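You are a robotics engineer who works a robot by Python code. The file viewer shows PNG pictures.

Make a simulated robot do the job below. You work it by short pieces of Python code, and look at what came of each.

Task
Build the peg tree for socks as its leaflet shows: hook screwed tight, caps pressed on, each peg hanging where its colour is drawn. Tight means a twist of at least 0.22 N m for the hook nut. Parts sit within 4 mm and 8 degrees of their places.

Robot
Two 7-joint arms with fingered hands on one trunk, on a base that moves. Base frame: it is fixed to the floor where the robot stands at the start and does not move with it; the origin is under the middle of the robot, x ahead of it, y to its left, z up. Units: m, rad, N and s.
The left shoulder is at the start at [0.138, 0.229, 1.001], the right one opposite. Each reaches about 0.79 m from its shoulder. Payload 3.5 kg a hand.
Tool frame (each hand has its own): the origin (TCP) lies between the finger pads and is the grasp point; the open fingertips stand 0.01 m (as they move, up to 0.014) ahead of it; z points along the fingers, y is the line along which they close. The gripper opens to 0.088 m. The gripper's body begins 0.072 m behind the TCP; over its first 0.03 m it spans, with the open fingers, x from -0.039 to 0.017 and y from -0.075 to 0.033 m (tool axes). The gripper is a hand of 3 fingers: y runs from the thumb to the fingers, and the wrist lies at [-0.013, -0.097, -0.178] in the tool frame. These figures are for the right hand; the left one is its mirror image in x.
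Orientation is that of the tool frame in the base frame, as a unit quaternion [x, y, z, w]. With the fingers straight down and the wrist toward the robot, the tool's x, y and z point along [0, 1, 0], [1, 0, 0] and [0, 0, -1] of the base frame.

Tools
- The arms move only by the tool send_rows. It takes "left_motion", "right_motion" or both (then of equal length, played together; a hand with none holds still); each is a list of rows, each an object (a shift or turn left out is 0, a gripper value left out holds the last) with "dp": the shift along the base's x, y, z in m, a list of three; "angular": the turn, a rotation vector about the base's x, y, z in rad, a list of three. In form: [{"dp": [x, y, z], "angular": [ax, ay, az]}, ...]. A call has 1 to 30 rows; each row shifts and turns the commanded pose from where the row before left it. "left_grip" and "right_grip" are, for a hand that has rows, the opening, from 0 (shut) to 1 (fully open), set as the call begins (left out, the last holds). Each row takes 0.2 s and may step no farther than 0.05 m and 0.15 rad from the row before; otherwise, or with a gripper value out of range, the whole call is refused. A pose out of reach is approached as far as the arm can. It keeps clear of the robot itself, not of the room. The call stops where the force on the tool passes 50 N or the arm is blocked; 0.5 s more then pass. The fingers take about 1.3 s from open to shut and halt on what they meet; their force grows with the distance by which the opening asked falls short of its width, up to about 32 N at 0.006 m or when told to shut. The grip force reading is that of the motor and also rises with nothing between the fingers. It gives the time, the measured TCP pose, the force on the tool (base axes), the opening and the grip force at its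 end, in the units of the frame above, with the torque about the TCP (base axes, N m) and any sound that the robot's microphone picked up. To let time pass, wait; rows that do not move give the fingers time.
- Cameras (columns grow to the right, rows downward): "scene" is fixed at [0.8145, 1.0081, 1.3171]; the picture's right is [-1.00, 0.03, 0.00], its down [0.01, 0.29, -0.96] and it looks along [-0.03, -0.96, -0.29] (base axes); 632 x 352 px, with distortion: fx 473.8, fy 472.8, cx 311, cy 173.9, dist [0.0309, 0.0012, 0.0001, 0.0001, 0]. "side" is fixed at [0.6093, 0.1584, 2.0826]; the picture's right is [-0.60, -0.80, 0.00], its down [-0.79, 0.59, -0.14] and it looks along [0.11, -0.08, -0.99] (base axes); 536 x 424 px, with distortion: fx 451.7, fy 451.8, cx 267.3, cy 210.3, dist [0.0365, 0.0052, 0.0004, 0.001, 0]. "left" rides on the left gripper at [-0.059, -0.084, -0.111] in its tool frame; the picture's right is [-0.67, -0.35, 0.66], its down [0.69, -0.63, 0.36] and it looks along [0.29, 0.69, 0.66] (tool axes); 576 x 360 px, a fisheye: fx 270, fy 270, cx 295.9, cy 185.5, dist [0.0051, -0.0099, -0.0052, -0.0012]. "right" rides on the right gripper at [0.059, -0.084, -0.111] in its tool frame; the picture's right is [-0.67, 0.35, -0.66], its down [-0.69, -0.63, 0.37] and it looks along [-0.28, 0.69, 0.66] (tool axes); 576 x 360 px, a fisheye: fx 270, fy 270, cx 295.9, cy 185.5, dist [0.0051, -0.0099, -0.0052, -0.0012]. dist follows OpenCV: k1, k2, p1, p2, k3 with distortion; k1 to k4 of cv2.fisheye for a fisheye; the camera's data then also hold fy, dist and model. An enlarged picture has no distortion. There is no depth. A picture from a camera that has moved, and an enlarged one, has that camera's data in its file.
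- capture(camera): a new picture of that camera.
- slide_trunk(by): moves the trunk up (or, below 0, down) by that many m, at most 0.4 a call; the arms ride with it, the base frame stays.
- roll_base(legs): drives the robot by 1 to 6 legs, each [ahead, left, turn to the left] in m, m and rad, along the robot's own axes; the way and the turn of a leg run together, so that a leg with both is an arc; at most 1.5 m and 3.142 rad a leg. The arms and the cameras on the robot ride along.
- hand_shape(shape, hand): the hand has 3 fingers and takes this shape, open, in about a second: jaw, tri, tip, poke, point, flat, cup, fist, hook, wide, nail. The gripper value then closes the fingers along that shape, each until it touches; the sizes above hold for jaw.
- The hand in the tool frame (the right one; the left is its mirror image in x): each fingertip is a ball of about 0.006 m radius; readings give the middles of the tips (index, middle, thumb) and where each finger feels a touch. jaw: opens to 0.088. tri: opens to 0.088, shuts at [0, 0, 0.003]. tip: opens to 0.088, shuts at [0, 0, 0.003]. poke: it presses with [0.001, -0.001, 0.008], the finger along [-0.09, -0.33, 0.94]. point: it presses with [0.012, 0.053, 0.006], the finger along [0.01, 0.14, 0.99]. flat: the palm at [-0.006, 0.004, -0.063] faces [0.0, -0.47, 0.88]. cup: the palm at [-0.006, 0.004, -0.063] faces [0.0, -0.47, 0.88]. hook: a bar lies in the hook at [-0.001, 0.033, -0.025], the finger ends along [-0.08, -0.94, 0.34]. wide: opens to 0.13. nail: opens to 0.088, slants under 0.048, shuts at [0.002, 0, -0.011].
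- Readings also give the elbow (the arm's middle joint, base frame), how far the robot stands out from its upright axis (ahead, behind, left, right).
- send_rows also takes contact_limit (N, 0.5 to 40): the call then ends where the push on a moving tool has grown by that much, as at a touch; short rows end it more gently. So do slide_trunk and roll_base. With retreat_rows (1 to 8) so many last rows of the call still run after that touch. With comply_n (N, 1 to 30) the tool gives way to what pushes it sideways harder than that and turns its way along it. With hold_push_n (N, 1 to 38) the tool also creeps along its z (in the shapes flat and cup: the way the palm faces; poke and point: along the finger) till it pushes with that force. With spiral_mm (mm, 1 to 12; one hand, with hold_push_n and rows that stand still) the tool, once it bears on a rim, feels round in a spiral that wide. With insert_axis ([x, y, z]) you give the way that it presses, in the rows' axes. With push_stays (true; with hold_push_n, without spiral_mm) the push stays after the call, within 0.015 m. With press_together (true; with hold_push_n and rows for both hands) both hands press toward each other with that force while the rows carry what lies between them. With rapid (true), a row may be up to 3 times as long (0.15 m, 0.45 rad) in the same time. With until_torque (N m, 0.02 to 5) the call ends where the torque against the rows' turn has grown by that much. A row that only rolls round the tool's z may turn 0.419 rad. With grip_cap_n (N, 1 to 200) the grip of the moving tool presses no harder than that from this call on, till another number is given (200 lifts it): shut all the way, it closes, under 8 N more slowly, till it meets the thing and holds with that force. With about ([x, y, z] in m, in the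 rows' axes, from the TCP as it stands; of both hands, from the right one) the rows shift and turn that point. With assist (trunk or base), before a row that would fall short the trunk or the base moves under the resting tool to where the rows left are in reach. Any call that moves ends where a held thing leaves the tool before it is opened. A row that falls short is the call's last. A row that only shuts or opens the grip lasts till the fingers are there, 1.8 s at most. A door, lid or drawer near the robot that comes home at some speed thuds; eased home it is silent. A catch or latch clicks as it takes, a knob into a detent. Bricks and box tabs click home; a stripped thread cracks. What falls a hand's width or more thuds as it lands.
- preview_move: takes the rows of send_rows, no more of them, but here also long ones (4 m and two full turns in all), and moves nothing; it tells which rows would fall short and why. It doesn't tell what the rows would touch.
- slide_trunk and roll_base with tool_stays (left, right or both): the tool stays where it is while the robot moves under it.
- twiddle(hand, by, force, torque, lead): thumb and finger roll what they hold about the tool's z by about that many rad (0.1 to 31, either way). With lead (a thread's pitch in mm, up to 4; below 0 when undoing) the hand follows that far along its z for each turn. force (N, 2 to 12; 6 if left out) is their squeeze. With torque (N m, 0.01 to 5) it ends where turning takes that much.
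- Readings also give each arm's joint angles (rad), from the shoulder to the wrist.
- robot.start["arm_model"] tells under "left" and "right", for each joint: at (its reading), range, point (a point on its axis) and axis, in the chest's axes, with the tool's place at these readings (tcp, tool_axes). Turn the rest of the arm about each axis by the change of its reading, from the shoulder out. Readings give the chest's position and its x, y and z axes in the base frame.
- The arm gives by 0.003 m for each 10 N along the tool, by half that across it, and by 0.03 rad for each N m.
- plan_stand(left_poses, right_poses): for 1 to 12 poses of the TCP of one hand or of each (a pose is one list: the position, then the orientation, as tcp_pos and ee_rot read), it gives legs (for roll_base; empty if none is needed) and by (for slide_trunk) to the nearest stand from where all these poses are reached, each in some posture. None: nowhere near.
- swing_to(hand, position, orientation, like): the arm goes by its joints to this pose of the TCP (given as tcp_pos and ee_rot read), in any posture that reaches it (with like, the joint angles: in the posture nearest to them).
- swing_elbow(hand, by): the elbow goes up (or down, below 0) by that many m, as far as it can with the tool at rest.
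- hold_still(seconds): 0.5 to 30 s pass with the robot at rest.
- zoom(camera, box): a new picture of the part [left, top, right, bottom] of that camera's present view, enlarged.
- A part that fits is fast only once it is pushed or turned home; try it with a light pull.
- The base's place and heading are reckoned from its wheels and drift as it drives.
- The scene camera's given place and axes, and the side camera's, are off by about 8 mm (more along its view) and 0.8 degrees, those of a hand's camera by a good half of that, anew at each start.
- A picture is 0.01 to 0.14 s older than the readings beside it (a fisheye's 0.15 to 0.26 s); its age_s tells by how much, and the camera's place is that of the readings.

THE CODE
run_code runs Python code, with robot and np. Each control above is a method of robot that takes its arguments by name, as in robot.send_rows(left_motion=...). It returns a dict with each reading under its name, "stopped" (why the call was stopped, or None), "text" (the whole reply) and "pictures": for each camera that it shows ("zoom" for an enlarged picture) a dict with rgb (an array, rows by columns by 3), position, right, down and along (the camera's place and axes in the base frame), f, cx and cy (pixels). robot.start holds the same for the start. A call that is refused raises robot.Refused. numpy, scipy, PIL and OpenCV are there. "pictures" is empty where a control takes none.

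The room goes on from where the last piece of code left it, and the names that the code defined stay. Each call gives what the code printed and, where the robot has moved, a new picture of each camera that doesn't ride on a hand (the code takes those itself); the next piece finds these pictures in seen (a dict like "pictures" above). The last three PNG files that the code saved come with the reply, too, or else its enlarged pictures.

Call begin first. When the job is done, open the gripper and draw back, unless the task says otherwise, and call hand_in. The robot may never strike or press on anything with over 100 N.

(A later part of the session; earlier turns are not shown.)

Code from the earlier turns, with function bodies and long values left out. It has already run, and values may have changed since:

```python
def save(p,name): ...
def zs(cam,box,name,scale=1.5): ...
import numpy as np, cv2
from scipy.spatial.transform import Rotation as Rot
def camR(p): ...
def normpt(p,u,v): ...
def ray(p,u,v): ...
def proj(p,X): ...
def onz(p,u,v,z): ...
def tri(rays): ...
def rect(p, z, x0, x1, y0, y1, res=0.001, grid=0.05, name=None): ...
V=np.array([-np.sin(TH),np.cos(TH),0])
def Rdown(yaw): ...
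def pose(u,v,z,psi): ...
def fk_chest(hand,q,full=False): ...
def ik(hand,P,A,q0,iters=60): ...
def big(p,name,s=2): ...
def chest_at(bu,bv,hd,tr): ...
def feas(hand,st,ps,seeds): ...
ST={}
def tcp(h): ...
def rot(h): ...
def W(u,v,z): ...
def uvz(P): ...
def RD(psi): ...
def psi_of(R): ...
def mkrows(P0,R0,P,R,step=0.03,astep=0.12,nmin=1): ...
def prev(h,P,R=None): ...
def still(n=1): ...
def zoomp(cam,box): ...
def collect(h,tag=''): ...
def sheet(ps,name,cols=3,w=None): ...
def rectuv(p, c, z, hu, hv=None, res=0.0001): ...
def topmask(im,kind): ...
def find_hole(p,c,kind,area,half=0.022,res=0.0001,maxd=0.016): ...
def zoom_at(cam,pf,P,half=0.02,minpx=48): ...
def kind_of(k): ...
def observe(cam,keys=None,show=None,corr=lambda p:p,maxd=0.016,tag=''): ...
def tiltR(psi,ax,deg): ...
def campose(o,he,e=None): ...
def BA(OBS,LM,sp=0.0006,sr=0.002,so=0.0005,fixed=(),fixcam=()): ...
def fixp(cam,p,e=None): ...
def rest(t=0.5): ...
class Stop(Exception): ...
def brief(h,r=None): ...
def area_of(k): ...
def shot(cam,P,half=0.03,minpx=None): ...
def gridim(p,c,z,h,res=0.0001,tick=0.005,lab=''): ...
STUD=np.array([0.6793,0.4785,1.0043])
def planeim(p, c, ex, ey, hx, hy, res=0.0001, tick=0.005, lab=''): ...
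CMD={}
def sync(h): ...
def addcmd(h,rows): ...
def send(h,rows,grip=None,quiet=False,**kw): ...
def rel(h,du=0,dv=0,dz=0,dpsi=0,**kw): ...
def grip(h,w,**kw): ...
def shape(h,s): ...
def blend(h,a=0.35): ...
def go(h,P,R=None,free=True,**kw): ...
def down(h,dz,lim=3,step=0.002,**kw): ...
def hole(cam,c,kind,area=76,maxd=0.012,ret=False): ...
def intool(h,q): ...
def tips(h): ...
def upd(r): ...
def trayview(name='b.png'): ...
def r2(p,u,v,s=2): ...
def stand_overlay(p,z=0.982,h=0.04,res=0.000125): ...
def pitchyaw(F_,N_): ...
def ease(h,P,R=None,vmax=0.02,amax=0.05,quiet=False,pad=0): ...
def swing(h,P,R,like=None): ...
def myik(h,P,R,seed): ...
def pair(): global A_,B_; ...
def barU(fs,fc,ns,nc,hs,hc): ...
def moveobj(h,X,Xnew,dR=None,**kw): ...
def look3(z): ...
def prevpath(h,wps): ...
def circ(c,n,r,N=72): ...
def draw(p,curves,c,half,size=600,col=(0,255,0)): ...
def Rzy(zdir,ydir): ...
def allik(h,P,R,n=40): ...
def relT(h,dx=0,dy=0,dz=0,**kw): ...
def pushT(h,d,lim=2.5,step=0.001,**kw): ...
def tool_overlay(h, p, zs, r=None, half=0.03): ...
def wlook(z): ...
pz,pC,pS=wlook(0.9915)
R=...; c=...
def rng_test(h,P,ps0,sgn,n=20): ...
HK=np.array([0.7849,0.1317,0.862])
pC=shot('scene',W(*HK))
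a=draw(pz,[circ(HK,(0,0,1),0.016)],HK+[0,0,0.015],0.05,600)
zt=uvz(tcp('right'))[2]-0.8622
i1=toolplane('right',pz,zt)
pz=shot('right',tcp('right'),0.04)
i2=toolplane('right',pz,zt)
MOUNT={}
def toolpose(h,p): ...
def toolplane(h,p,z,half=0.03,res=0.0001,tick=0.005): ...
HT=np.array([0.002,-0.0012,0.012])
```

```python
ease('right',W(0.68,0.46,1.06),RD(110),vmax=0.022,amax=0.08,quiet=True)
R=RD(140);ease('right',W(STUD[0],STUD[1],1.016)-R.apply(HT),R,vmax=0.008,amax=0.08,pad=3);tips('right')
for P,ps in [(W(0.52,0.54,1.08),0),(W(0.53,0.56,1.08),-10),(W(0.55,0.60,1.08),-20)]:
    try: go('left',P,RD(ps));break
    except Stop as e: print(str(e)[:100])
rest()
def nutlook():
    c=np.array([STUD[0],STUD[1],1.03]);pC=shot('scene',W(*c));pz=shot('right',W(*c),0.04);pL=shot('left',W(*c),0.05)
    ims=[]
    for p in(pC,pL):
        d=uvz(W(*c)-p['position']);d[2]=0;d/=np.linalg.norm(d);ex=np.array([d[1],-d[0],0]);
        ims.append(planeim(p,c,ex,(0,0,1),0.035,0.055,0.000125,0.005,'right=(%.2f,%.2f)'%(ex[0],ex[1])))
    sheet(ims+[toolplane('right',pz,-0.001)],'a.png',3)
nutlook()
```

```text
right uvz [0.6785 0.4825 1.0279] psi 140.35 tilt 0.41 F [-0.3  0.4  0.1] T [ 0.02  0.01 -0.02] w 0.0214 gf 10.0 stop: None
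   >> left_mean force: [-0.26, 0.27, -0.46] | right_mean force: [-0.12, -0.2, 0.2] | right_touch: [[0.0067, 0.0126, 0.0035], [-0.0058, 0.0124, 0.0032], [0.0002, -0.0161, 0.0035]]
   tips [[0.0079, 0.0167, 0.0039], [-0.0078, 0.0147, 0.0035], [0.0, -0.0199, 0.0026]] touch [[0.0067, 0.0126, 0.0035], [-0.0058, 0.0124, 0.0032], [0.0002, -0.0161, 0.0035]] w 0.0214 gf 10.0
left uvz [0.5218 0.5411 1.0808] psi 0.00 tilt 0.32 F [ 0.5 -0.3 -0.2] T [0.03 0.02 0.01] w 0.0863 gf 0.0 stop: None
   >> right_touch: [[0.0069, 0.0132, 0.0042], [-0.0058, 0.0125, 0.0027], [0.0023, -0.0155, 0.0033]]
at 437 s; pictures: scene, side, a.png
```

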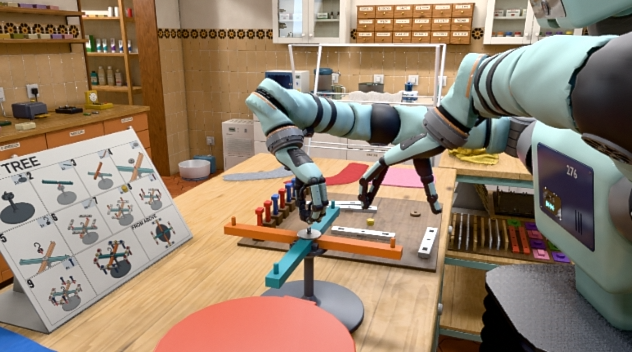

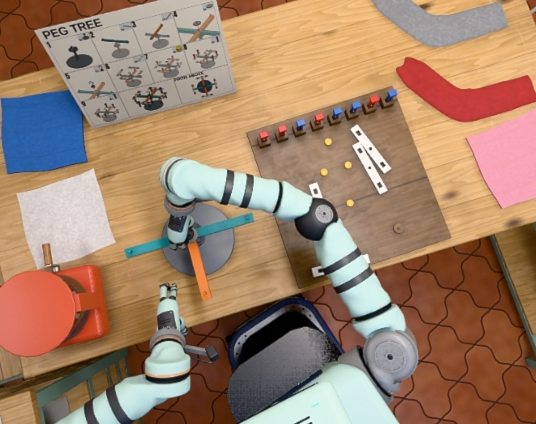

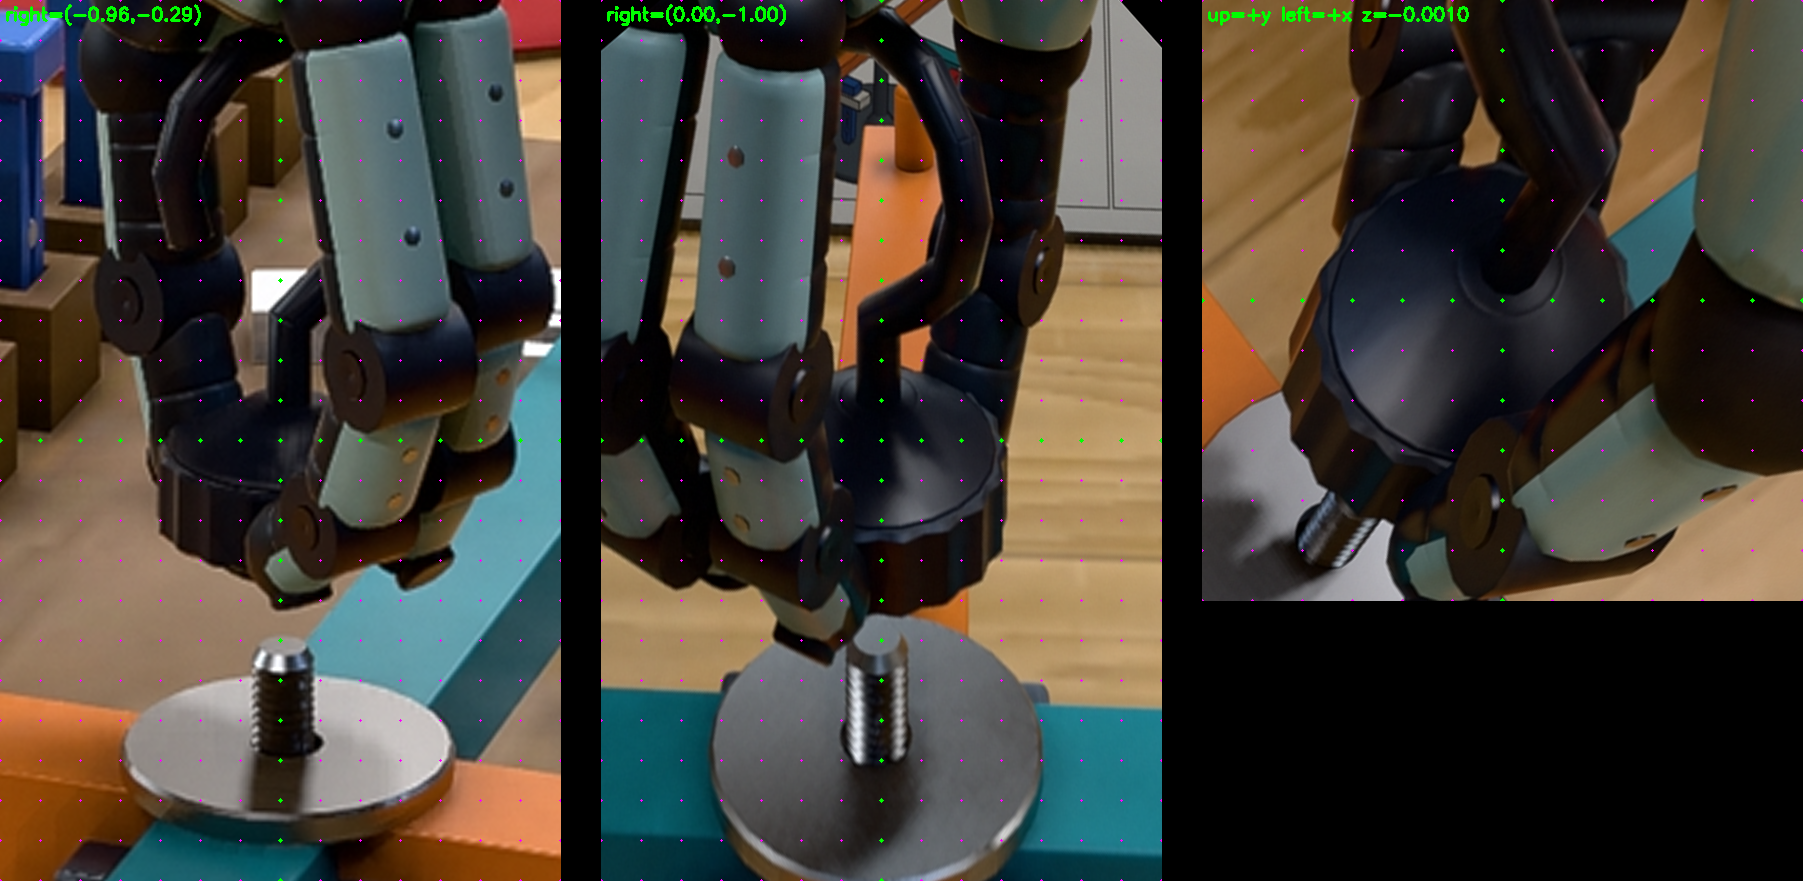

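```python
moveobj('right',W(STUD[0],STUD[1],1.015),W(STUD[0]+0.0004,STUD[1],1.008),Rot.from_rotvec(np.radians(1.8)*V),vmax=0.003,pad=3)
nutlook()
```

```text
right uvz [0.6809 0.4821 1.0207] psi 140.34 tilt 1.67 F [-0.3  0.5 -0.1] T [-0.    0.01 -0.01] w 0.0208 gf 10.2 stop: None
   >> left_mean force: [-0.27, 0.23, -0.04] | right_mean force: [-0.15, -0.03, -0.39] | right_touch: [[0.0067, 0.0126, 0.0032], [-0.0048, 0.0128, 0.0043], [0.0013, -0.0152, 0.0035]]
at 439 s; pictures: scene, side, a.png
```

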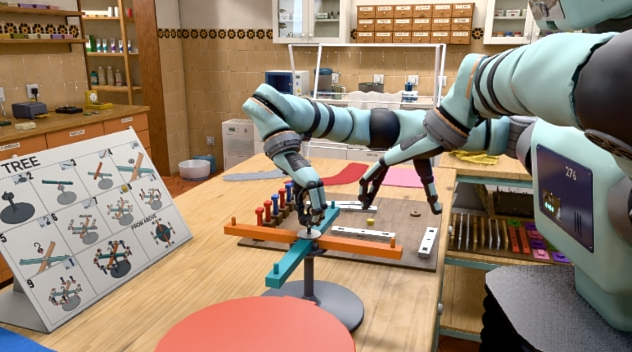

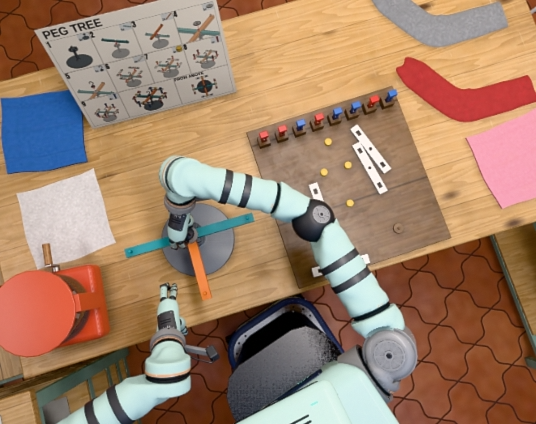

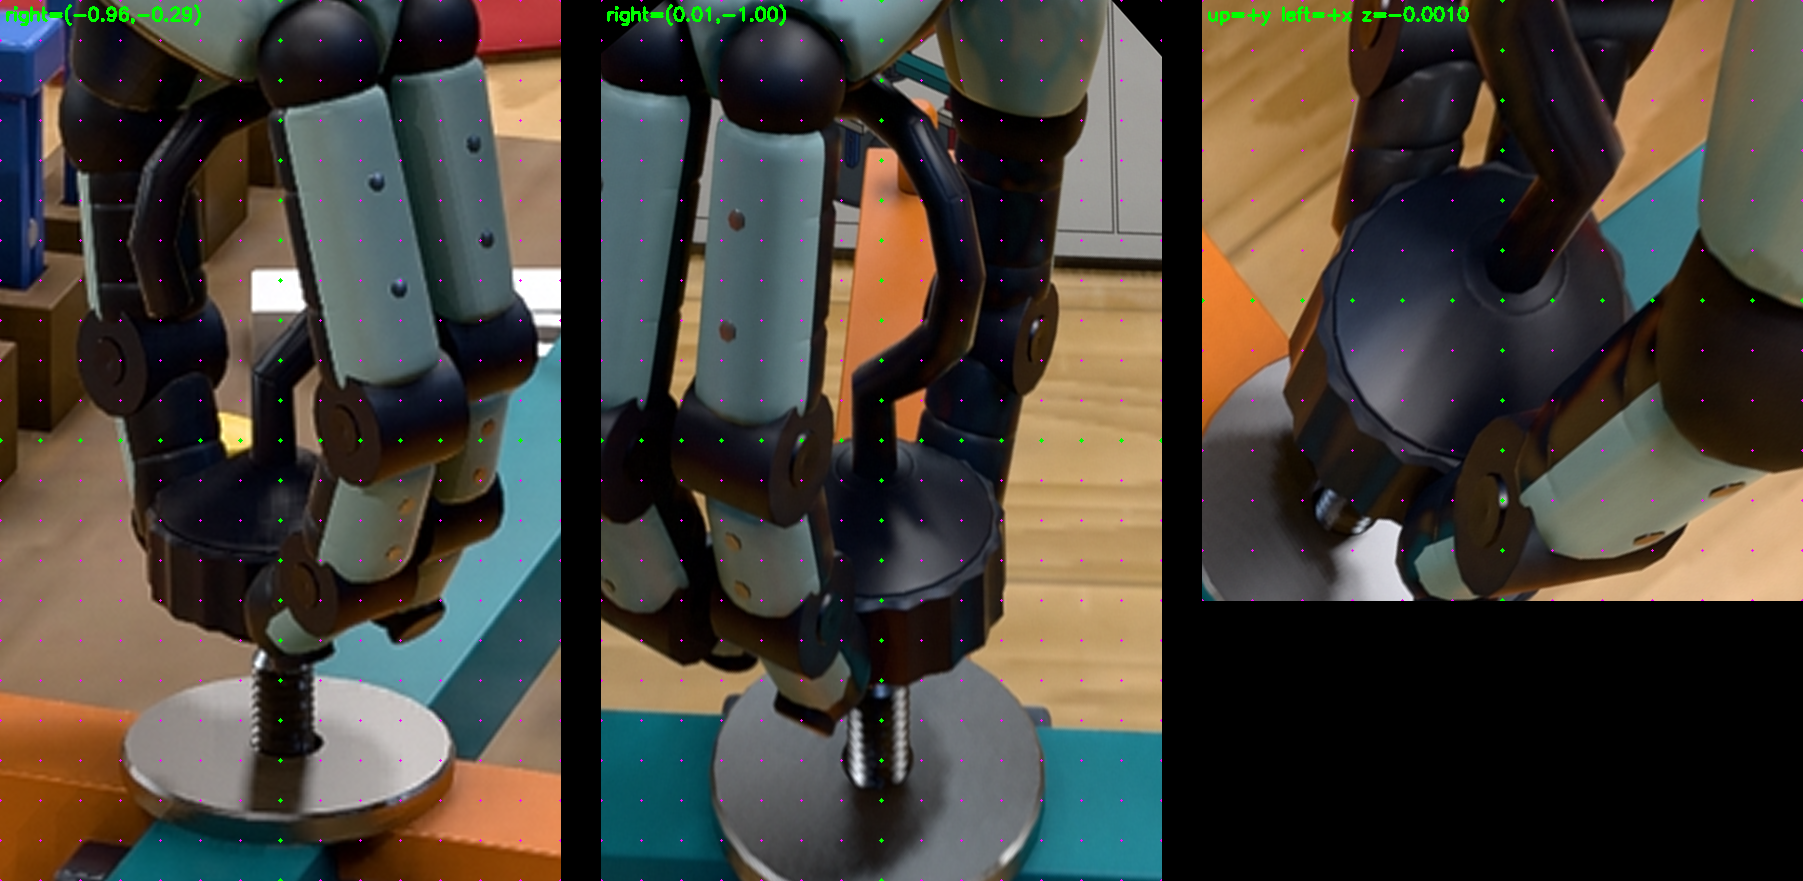

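```python
rel('right',du=-0.0006,dv=-0.0004,quiet=True,pad=1)
r=down('right',0.012,3.0,0.0006);r=rest(0.6);brief('right',r)
nutlook()
```

```text
right uvz [0.68   0.4806 1.0095] psi 140.45 tilt 1.67 F [-0.2  2.  -0.8] T [ 0.01 -0.04  0.05] w 0.0221 gf 10.2 stop: stopped in row 18 (right hand): the force on the tool changed by as much as was asked; the commanded pose now lies on the row's line, as far along as the tool got
   >> right_touch: [[0.0062, 0.0123, 0.0032], [-0.005, 0.0118, 0.0028], [0.0015, -0.0161, 0.0027]] | stopped in row 18 (right hand): the force on the tool changed by as much as was asked; the commanded pose now lies on the row's line, as far along as the tool got
right uvz [0.68   0.4806 1.0095] psi 140.45 tilt 1.67 F [ 0.5  1.9 -0.8] T [-0.01 -0.01 -0.01] w 0.0221 gf 10.2 stop: None
   >> left_mean force: [-0.13, -0.25, 0.02] | right_mean force: [0.19, 1.74, -1.15] | right_touch: [[0.0062, 0.0129, 0.0026], [-0.0047, 0.0121, 0.003], [0.0026, -0.0161, 0.0041]]
at 444 s; pictures: scene, side, a.png
```

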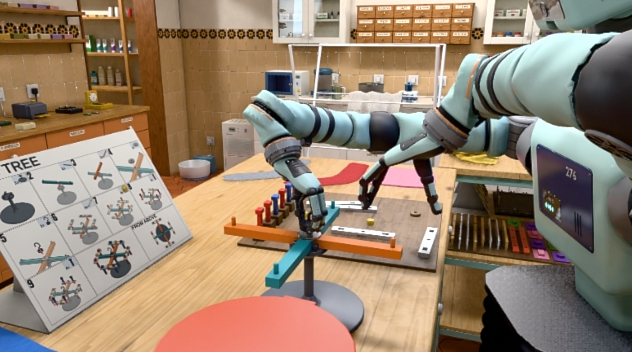

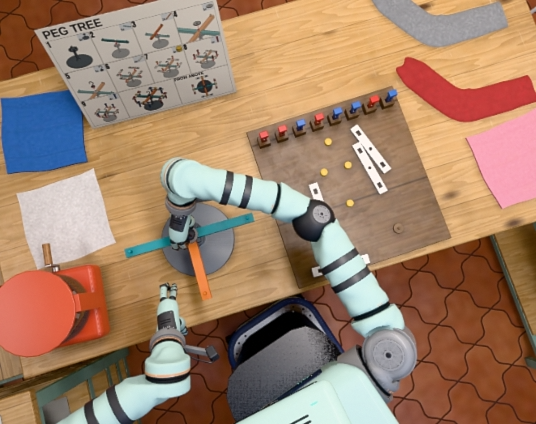

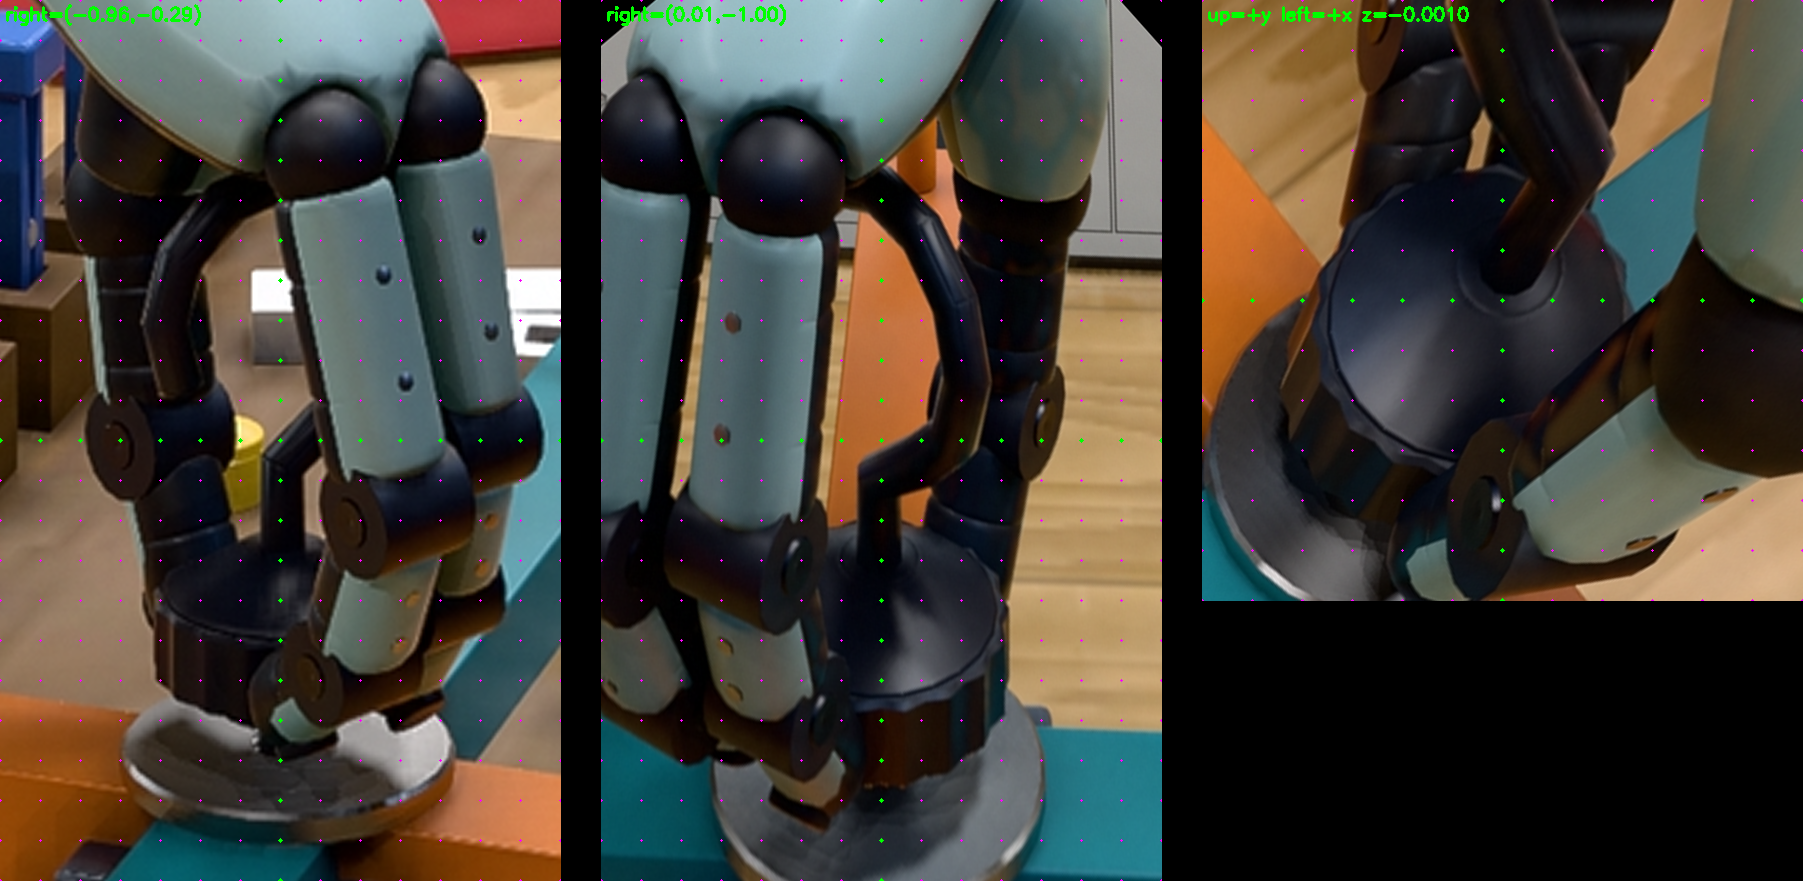

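```python
go('left',W(0.52,0.62,1.18),RD(-10),quiet=True);go('left',W(0.50,0.72,1.22),RD(0))
rel('right',dv=0.0008,quiet=True,pad=2);brief('right')
r=down('right',0.004,3.0,0.0004);r=rest(0.6);brief('right',r)
def nutz(name='a.png'):
    c=np.array([STUD[0],STUD[1],1.02]);p=shot('scene',W(*c))
    d=uvz(W(*c)-p['position']);d[2]=0;d/=np.linalg.norm(d);ex=np.array([d[1],-d[0],0])
    im=planeim(p,c,ex,(0,0,1),0.035,0.045,0.000125,0.005,'zc=1.02')
    if name: im.save(name)
    return im
nutz()
```

```text
left uvz [0.4986 0.7186 1.2197] psi -0.09 tilt 0.41 F [ 0.1  0.3 -0.4] T [-0.01  0.02  0.03] w 0.0863 gf 0.1 stop: None
   >> right_touch: [[0.0071, 0.0128, 0.0024], [-0.0051, 0.0117, 0.0023], [0.0017, -0.0161, 0.0036]]
right uvz [0.6798 0.4828 1.0097] psi 140.34 tilt 1.69 F [ 2.1 -1.1 -1.6] T [-0.02 -0.03  0.  ] w 0.0208 gf 10.2 stop: None
right uvz [0.6796 0.4826 1.0095] psi 140.34 tilt 1.69 F [ 1.5 -0.7  0.3] T [-0.03 -0.04  0.04] w 0.0208 gf 9.7 stop: stopped in row 7 (right hand): the force on the tool changed by as much as was asked; the commanded pose now lies on the row's line, as far along as the tool got
   >> right_touch: [[0.0076, 0.0129, 0.0034], [-0.0048, 0.0122, 0.0021], [0.0017, -0.0162, 0.0031]] | stopped in row 7 (right hand): the force on the tool changed by as much as was asked; the commanded pose now lies on the row's line, as far along as the tool got
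right uvz [0.6799 0.4828 1.0094] psi 140.34 tilt 1.59 F [1.  0.3 1. ] T [ 0.01 -0.04  0.02] w 0.0208 gf 9.7 stop: None
   >> left_mean force: [-0.29, 0.35, 0.11] | right_mean force: [1.16, -0.32, 0.69] | right_touch: [[0.0059, 0.013, 0.0029], [-0.0051, 0.0125, 0.003], [0.0021, -0.0172, 0.0028]]
at 450 s; pictures: scene, side, a.png
```

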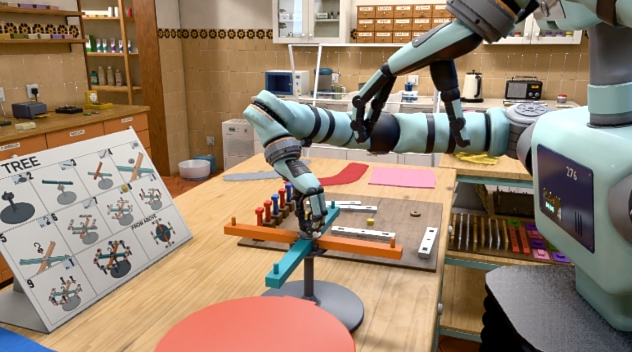

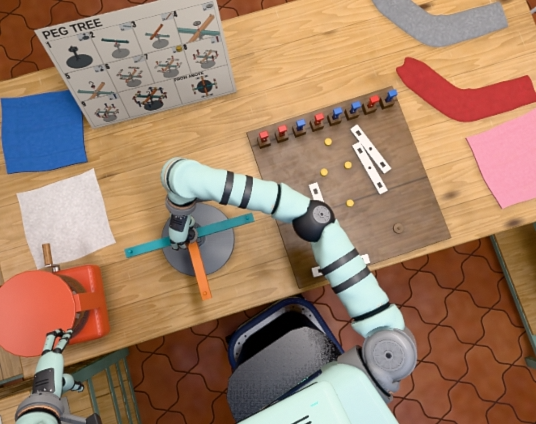

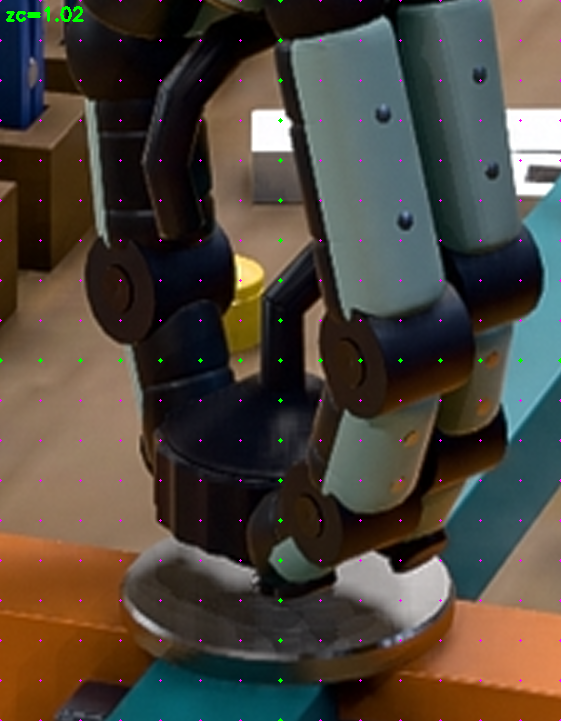

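```python
def turnrows(h,deg,off,dz=0,step=0.1,ctr=None):
    P,R=CMD[h];c=P+R.apply(off) if ctr is None else np.array(ctr)
    n=int(np.ceil(abs(np.radians(deg))/step));rows=[];Q=P.copy()
    for i in range(n):
        dR=Rot.from_rotvec([0,0,np.radians(deg)*(i+1)/n]);Qn=c+dR.apply(P-c)+[0,0,dz*(i+1)/n]
        rows.append({'dp':list(map(float,Qn-Q)),'angular':[0,0,float(np.radians(deg)/n)]});Q=Qn
    return rows
OFF=np.array([0.002,-0.0012,0])
rel('right',du=0.0003,dz=-0.0008,quiet=True)
for i in range(4):
    rows=turnrows('right',-45,OFF,dz=-0.0002)+still(2)
    t=robot.preview_move(right_motion=rows)['text']
    if not t.startswith('every'): print(t);break
    r=send('right',rows,until_torque=0.15)
    if r['stopped']: break
rest();nutz()
```

```text
right uvz [0.6827 0.4811 1.0094] psi 95.19 tilt 1.95 F [-0.  -1.5 -0.7] T [-0.02  0.    0.06] w 0.0218 gf 9.7 stop: None
   >> left_mean force: [-0.12, 0.38, 0.01] | right_mean force: [0.57, -0.44, -0.66] | right_touch: [[0.0075, 0.0135, 0.0033], [-0.0059, 0.0122, 0.0028], [0.0016, -0.0156, 0.003]]
right uvz [0.6817 0.4793 1.0077] psi 50.23 tilt 1.89 F [-1.  -2.6  1.4] T [ 0.   -0.01  0.09] w 0.022 gf 10.0 stop: None
   >> left_mean force: [0.0, 0.3, 0.12] | right_mean force: [-0.76, -2.13, 1.38] | right_touch: [[0.0069, 0.0135, 0.0022], [-0.0059, 0.0107, 0.0035], [0.0018, -0.0155, 0.0025]]
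right uvz [0.6811 0.4773 1.0082] psi 5.05 tilt 1.84 F [-1.2 -1.   1. ] T [0.01 0.03 0.06] w 0.0219 gf 10.3 stop: None
   >> left_mean force: [-0.03, 0.12, 0.28] | right_mean force: [-1.2, -2.58, 0.41] | right_touch: [[0.0056, 0.013, 0.0031], [-0.0058, 0.0115, 0.0033], [0.0021, -0.0162, 0.0034]]
right uvz [0.6792 0.4785 1.0087] psi -39.66 tilt 1.65 F [-1.4 -0.5 -1.4] T [0.03 0.01 0.04] w 0.0227 gf 10.2 stop: None
   >> left_mean force: [-0.02, -0.36, 0.1] | right_mean force: [-1.34, 0.12, -0.84] | right_touch: [[0.0059, 0.0139, 0.0034], [-0.0059, 0.0118, 0.0026], [0.001, -0.0162, 0.002]]
at 460 s; pictures: scene, side, a.png
```

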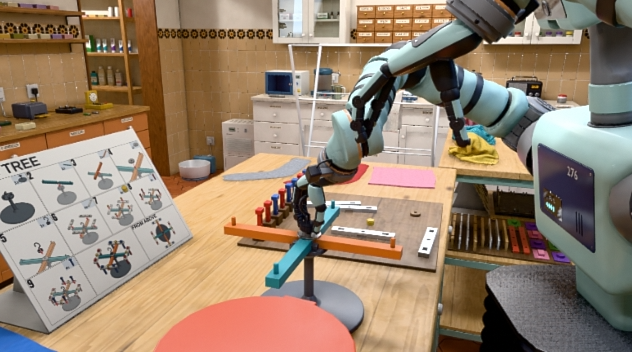

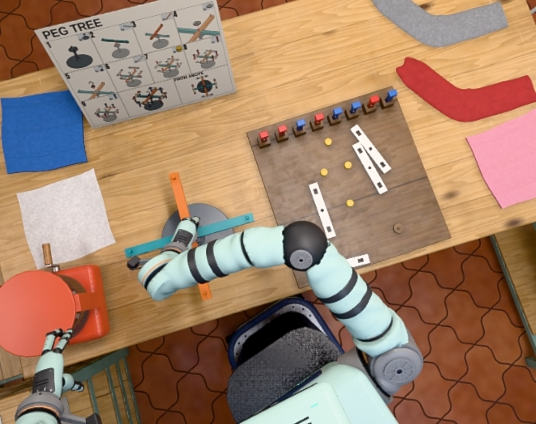

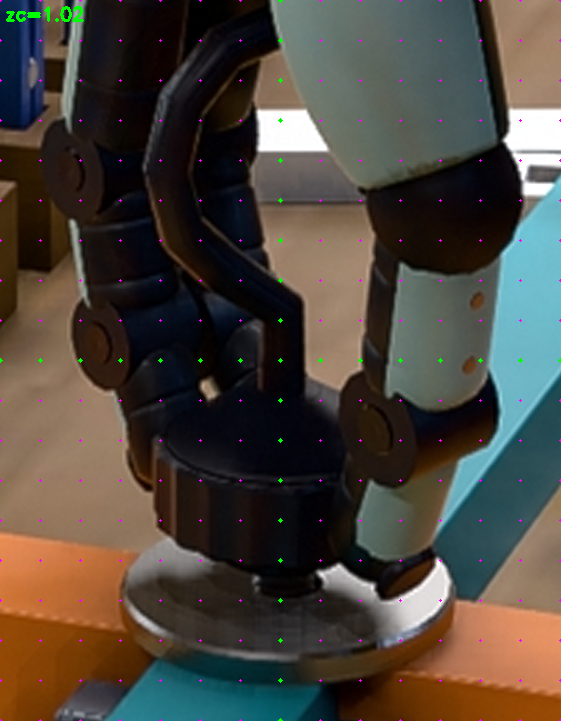

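```python
rel('right',dz=0.0015,pad=4,step=0.0005)
i1=nutz(None)
rel('right',dz=-0.0012,pad=3,step=0.0005)
sheet([i1,nutz(None)],'a.png',2)
```

```text
right uvz [0.6794 0.478  1.0091] psi -39.55 tilt 1.56 F [-2.1 -1.6 -4.6] T [ 0.    0.   -0.03] w 0.023 gf 9.9 stop: None
   >> left_mean force: [0.02, -0.01, 0.02] | right_mean force: [-2.39, -1.42, -4.59] | right_touch: [[0.0058, 0.0131, 0.0038], [-0.0052, 0.0116, 0.0034], [0.0006, -0.0161, 0.003]]
right uvz [0.6797 0.4774 1.0092] psi -39.55 tilt 1.56 F [-1.3 -0.9 -1.7] T [0.03 0.02 0.  ] w 0.023 gf 10.1 stop: None
   >> left_mean force: [0.27, -0.05, 0.1] | right_mean force: [-1.91, -1.22, -2.36] | right_touch: [[0.0062, 0.0132, 0.0029], [-0.0048, 0.012, 0.0035], [0.002, -0.0161, 0.003]]
at 463 s; pictures: scene, side, a.png
```

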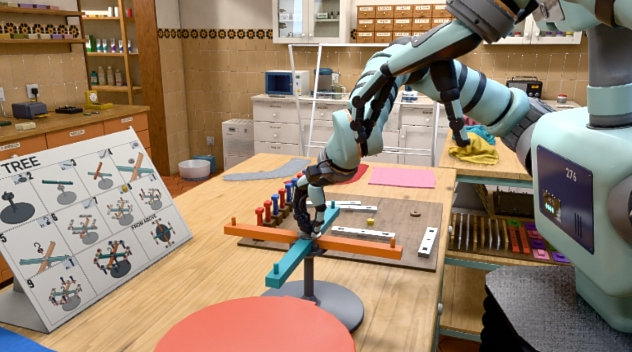

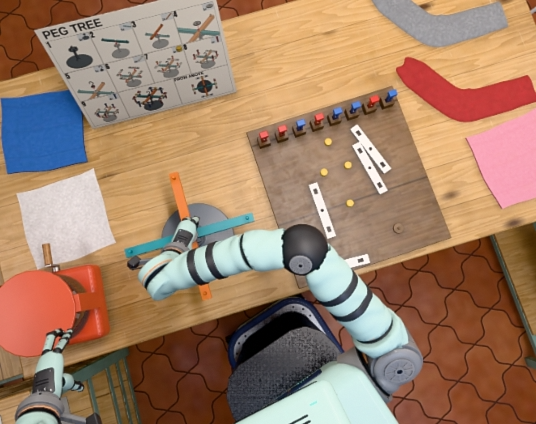

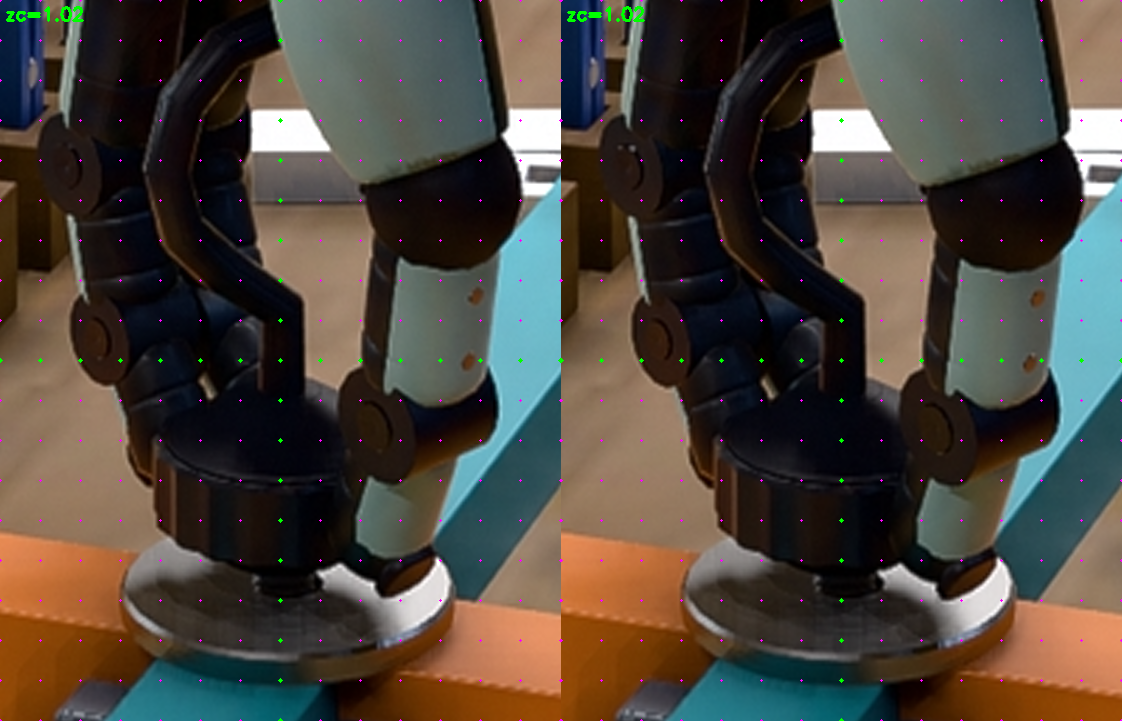

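```python
OFF=np.array([0.0008,-0.0008,0]);AX=np.array([STUD[0]+0.0005,STUD[1]+0.0008])
def nutpose(ps,z): R=RD(ps);return W(AX[0],AX[1],z)-R.apply(OFF),R
def back(z,ps=138):
    grip('right',0.036,quiet=True);grip('right',0.046,quiet=True)
    p0=psi_of(CMD['right'][1]);go('right',*nutpose(p0,z),quiet=True,free=False)
    rows=turnrows('right',ps-p0,OFF,step=0.14)
    t=robot.preview_move(right_motion=rows)['text']
    if not t.startswith('every'): raise Stop(t)
    r=send('right',rows,quiet=True,until_torque=0.12)
    if r['stopped']: brief('right',r);raise Stop('back')
    go('right',*nutpose(ps,z),quiet=True,free=False,pad=1)
def stroke(deg=-175,lim=0.14,f=10,step=0.12):
    send('right',still(1),grip=0,grip_cap_n=f,quiet=True);r=rest(0.5);F0=uvz(r['right_mean force'])
    rows=turnrows('right',deg,OFF,dz=deg/360*0.00125,step=step)+still(2)
    t=robot.preview_move(right_motion=rows)['text']
    if not t.startswith('every'): raise Stop(t)
    r=send('right',rows,until_torque=lim,quiet=True)
    print('F at grip',np.round(F0,1),end=' ');brief('right');return r
ZN=1.0088
back(ZN);rest();i1=nutz(None)
r=stroke();ZN-=0.0006
rest();sheet([i1,nutz(None)],'a.png',2)
```

```text
F at grip [ 0.7 -0.5 -0. ] right uvz [0.6787 0.4787 1.0102] psi -37.26 tilt 0.00 F [-1.6 -0.4 -0.1] T [ 0.   -0.01  0.05] w 0.0225 gf 9.8 stop: None
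at 479 s; pictures: scene, side, a.png
```

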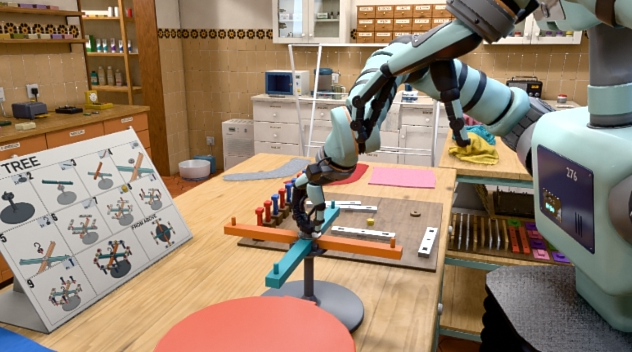

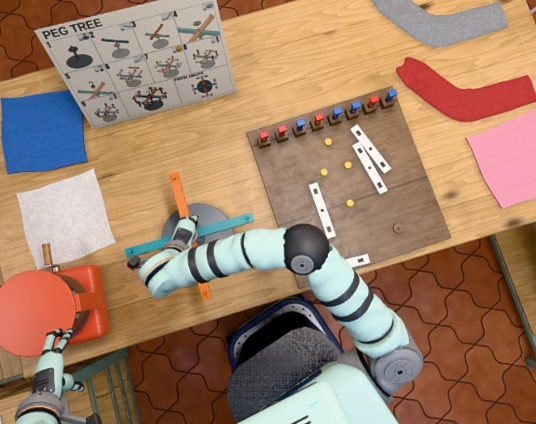

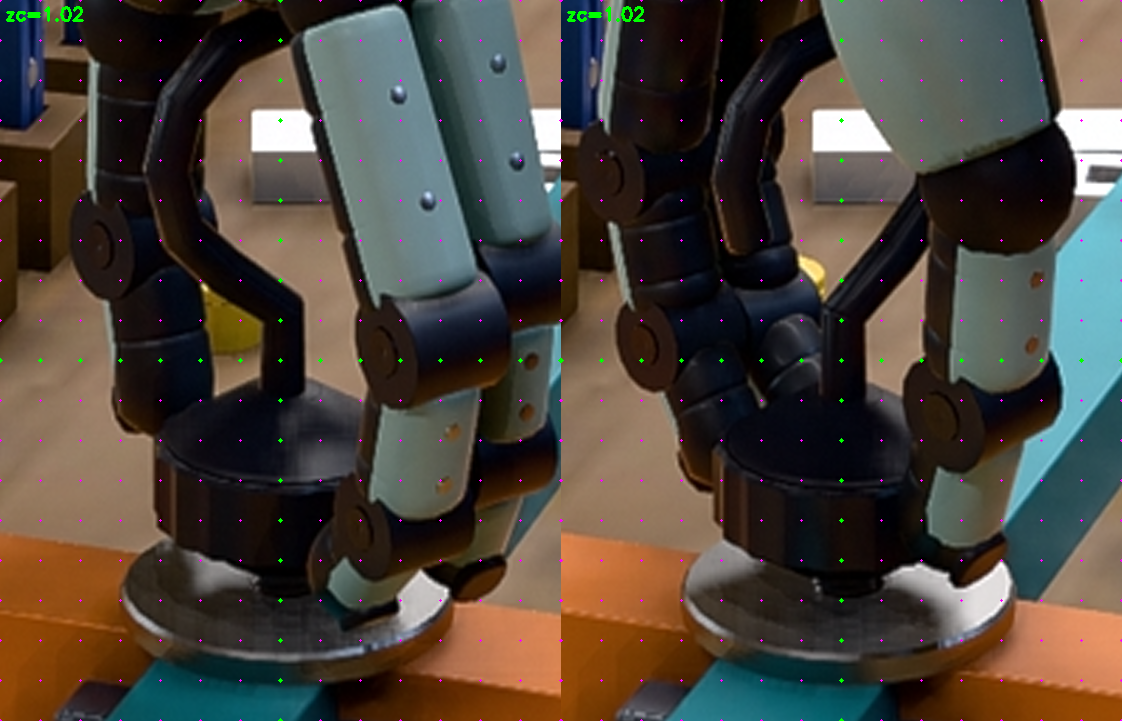

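```python
ZN-=0.001;ims=[]
for k in range(4):
    back(ZN);r=stroke();ZN-=0.0006;rest();ims.append(nutz(None))
    if r['stopped']: print(r['stopped']);break
sheet(ims,'a.png',4,w=450)
```

```text
F at grip [ 0.3 -0.6 -0.4] right uvz [0.6819 0.4787 1.0083] psi -37.15 tilt 0.11 F [0.3 1.8 0.2] T [ 0.02 -0.03  0.01] w 0.0233 gf 9.6 stop: None
F at grip [-0.1 -0.6  0. ] right uvz [0.6802 0.4783 1.0085] psi -37.40 tilt 0.26 F [-4.2 -4.1 -0.3] T [-0.05  0.02  0.02] w 0.0236 gf 9.7 stop: None
F at grip [ 0.4  0.7 -0.1] right uvz [0.6806 0.4801 1.0083] psi -37.15 tilt 0.26 F [-3.5 -4.4 -0.7] T [-0.03  0.01  0.05] w 0.0219 gf 10.0 stop: None
F at grip [ 0.3  0.3 -0. ] right uvz [0.6795 0.4783 1.0074] psi -37.51 tilt 0.41 F [-3.5 -5.8 -0.2] T [-0.03  0.02  0.05] w 0.0226 gf 9.9 stop: None
at 545 s; pictures: scene, side, a.png
```

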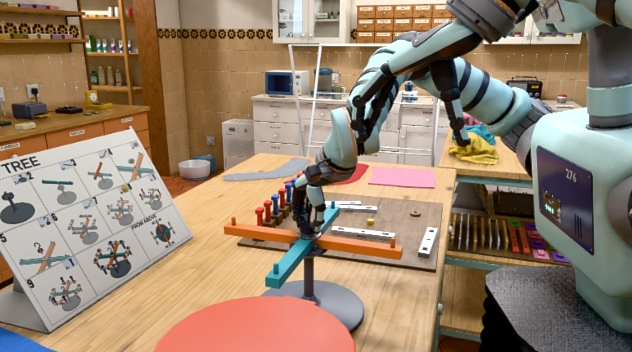

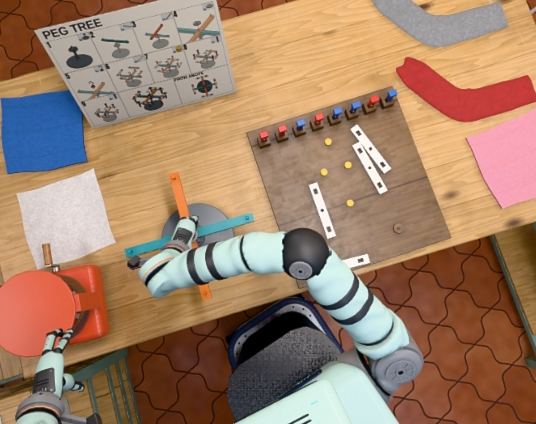

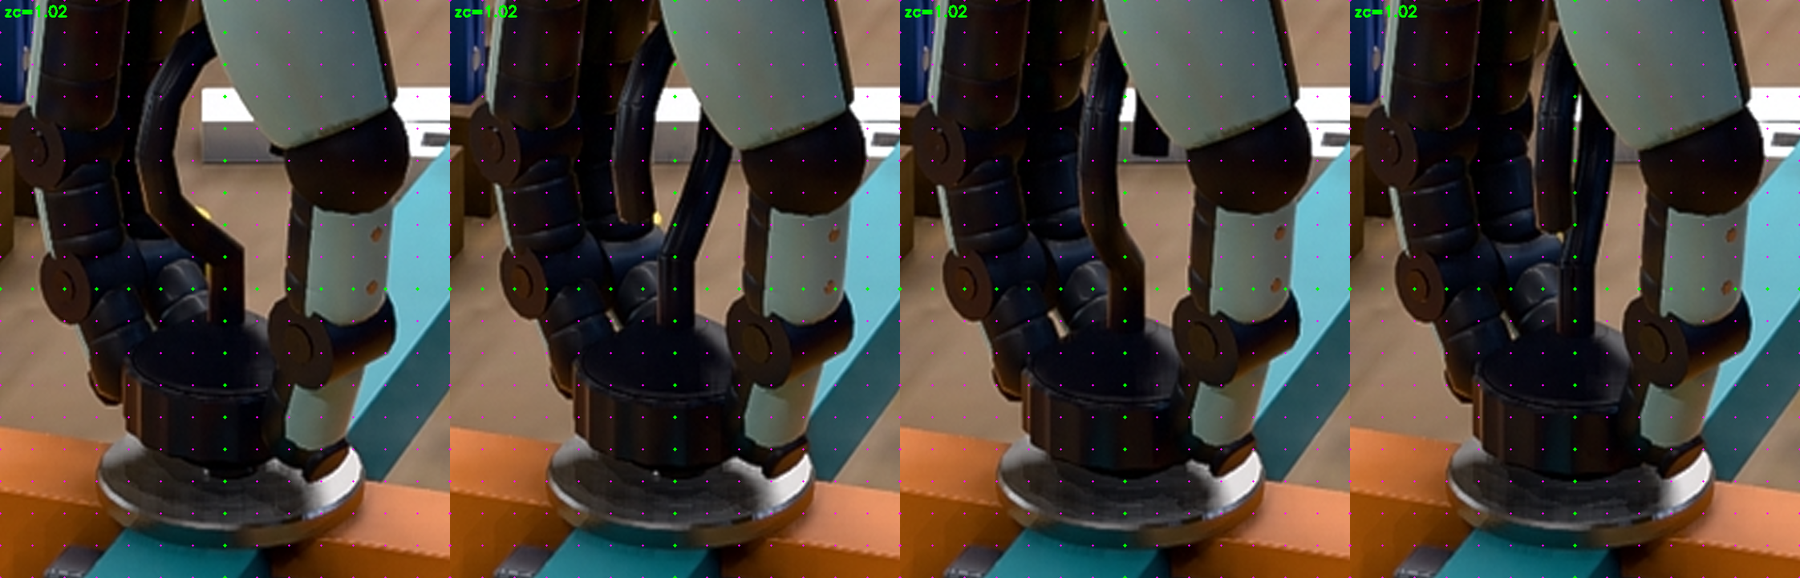

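```python
def back(z,ps=138):
    grip('right',0.036,quiet=True);grip('right',0.046,quiet=True)
    errs=[uvz(tcp('right')-CMD['right'][0])]
    p0=psi_of(CMD['right'][1])
    for part in (0.5,1):
        rows=turnrows('right',p0+(ps-p0)*part-psi_of(CMD['right'][1]),OFF,step=0.14)+still(1)
        t=robot.preview_move(right_motion=rows)['text']
        if not t.startswith('every'): raise Stop(t)
        r=send('right',rows,quiet=True)
        errs.append(uvz(tcp('right')-CMD['right'][0]))
    e=np.mean(errs,0);print('drift',np.round(e*1000,1),end=' ')
    CMD['right']=(CMD['right'][0]+W(*e),CMD['right'][1])
    go('right',*nutpose(ps,z),quiet=True,free=False,pad=1)
ZN=1.0088-5*0.0006;ims=[]
for k in range(3):
    back(ZN);r=stroke();ZN-=0.0006;rest();ims.append(nutz(None))
    if r['stopped']: print(r['stopped']);break
sheet(ims,'a.png',4,w=450)
```

```text
drift [0.8 0.4 3.6] F at grip [ 1.5 -0.2 -0.4] right uvz [0.6782 0.4789 1.0045] psi -37.51 tilt 0.36 F [-2.  -2.6  0.2] T [-0.02  0.02  0.05] w 0.0214 gf 10.3 stop: None
drift [0.2 1.5 1.2] F at grip [-1.5  0.5 -0.3] right uvz [0.6808 0.4786 1.0043] psi -37.51 tilt 0.36 F [ 3.4  4.7 -0.4] T [ 0.03 -0.01  0.04] w 0.0223 gf 10.3 stop: None
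drift [-0.5  0.4  0.4] F at grip [-0.5 -1.5 -0.1] right uvz [0.6829 0.4763 1.0048] psi 29.42 tilt 0.23 F [ 1.8 -3.4 -0.3] T [ 0.01 -0.02  0.12] w 0.0215 gf 9.7 stop: stopped in row 17 (right hand): the torque grew by the amount asked; the commanded pose is now the measured one
stopped in row 17 (right hand): the torque grew by the amount asked; the commanded pose is now the measured one
at 595 s; pictures: scene, side, a.png
```

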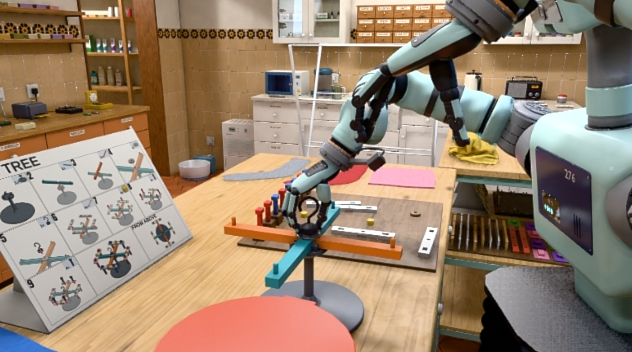

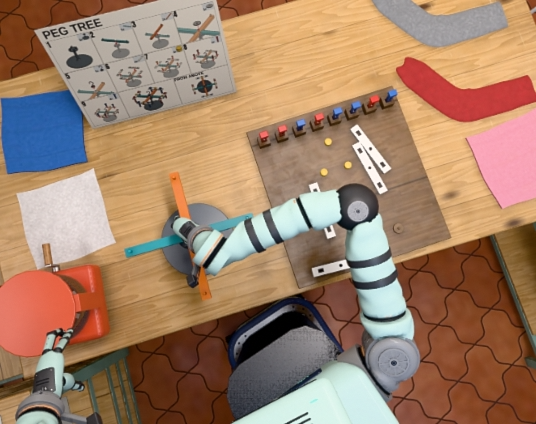

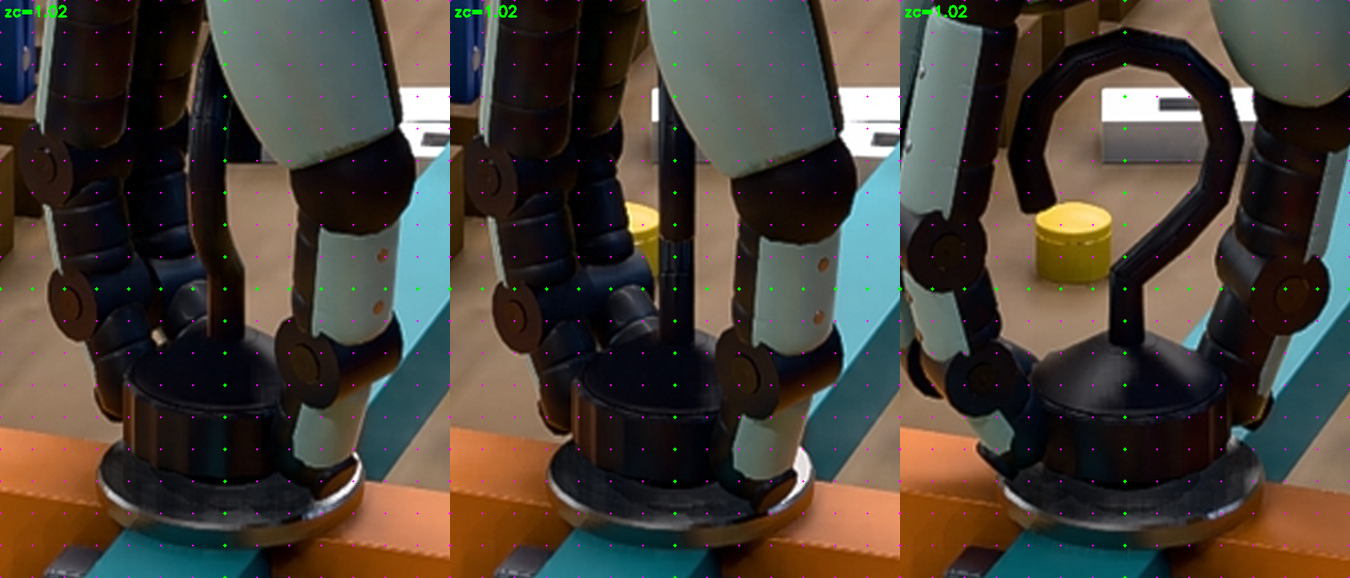

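```python
def tz(h='right',n=8):
    T=[];F=[]
    for i in range(n):
        r=rest(0.5);T.append(r[h+'_ft_torque'][2]);F.append(uvz(r[h+'_mean force']))
    return np.mean(T),np.mean(F,0)
def treeyaw():
    p=fixp('side',zoomp('side',[115,160,265,310]))
    ims=[gridim(p,c,1.0035,0.015,0.0001,0.002) for c in [(0.6845,0.6222),(0.5352,0.4840),(0.8232,0.4722)]]
    return ims
im0=treeyaw()
print('torque now',tz(n=4))
back(1.0036,ps=70);print('zero',tz(n=6))
send('right',still(1),grip=0,grip_cap_n=12,quiet=True);send('right',still(3),grip=0,grip_cap_n=18,quiet=True);tips('right');print('gripped',tz(n=4))
for k in range(8):
    r=send('right',turnrows('right',-4,OFF,step=0.025),quiet=True,until_torque=0.2)
    T,F=tz(n=4);print(k,'psi %.1f'%psi_of(rot('right')),'T %.3f'%T,np.round(F,1),ST['right_gripper_force'],r['stopped'],[l for l in r['text'].split('\n') if 'sound' in l or 'heard' in l])
    if T>0.2: break
tips('right');sheet(im0+treeyaw(),'a.png',3);nutz('b.png')
```

```text
torque now (np.float64(0.14), array([ 1.0829, -4.1104, -0.14  ]))
drift [-1.2  2.   0. ] zero (np.float64(0.005), array([0.0232, 0.0252, 0.0217]))
   tips [[0.007, 0.0162, 0.0032], [-0.0081, 0.0162, 0.0033], [0.0007, -0.0212, 0.0032]] touch [[0.0052, 0.0132, 0.0033], [-0.0069, 0.0119, 0.0031], [-0.0008, -0.0168, 0.0033]] w 0.0235 gf 12.8
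gripped (np.float64(-0.03), array([-1.6173,  0.7501,  0.3075]))
0 psi 66.0 T 0.033 [-2.5  3.1  0.1] 17.5 None []
1 psi 62.0 T 0.120 [-4.1  2.6  0.6] 18.0 None []
2 psi 58.4 T 0.167 [-1.   3.2  0.9] 17.4 None []
3 psi 54.3 T 0.185 [-1.3  3.   0.3] 18.0 None []
4 psi 50.4 T 0.193 [-1.3  4.2  1.2] 17.7 None []
5 psi 46.3 T 0.193 [-1.5  4.2  0.5] 18.2 None []
6 psi 42.5 T 0.212 [-2.   3.4  0.2] 18.0 None []
   tips [[0.0072, 0.0155, 0.0031], [-0.0077, 0.0164, 0.0032], [0.0, -0.0179, 0.0018]] touch [[0.0046, 0.013, 0.0024], [-0.0058, 0.0131, 0.0035], [-0.0003, -0.0159, 0.0017]] w 0.0203 gf 18.0
at 630 s; pictures: scene, side, a.png, b.png
```

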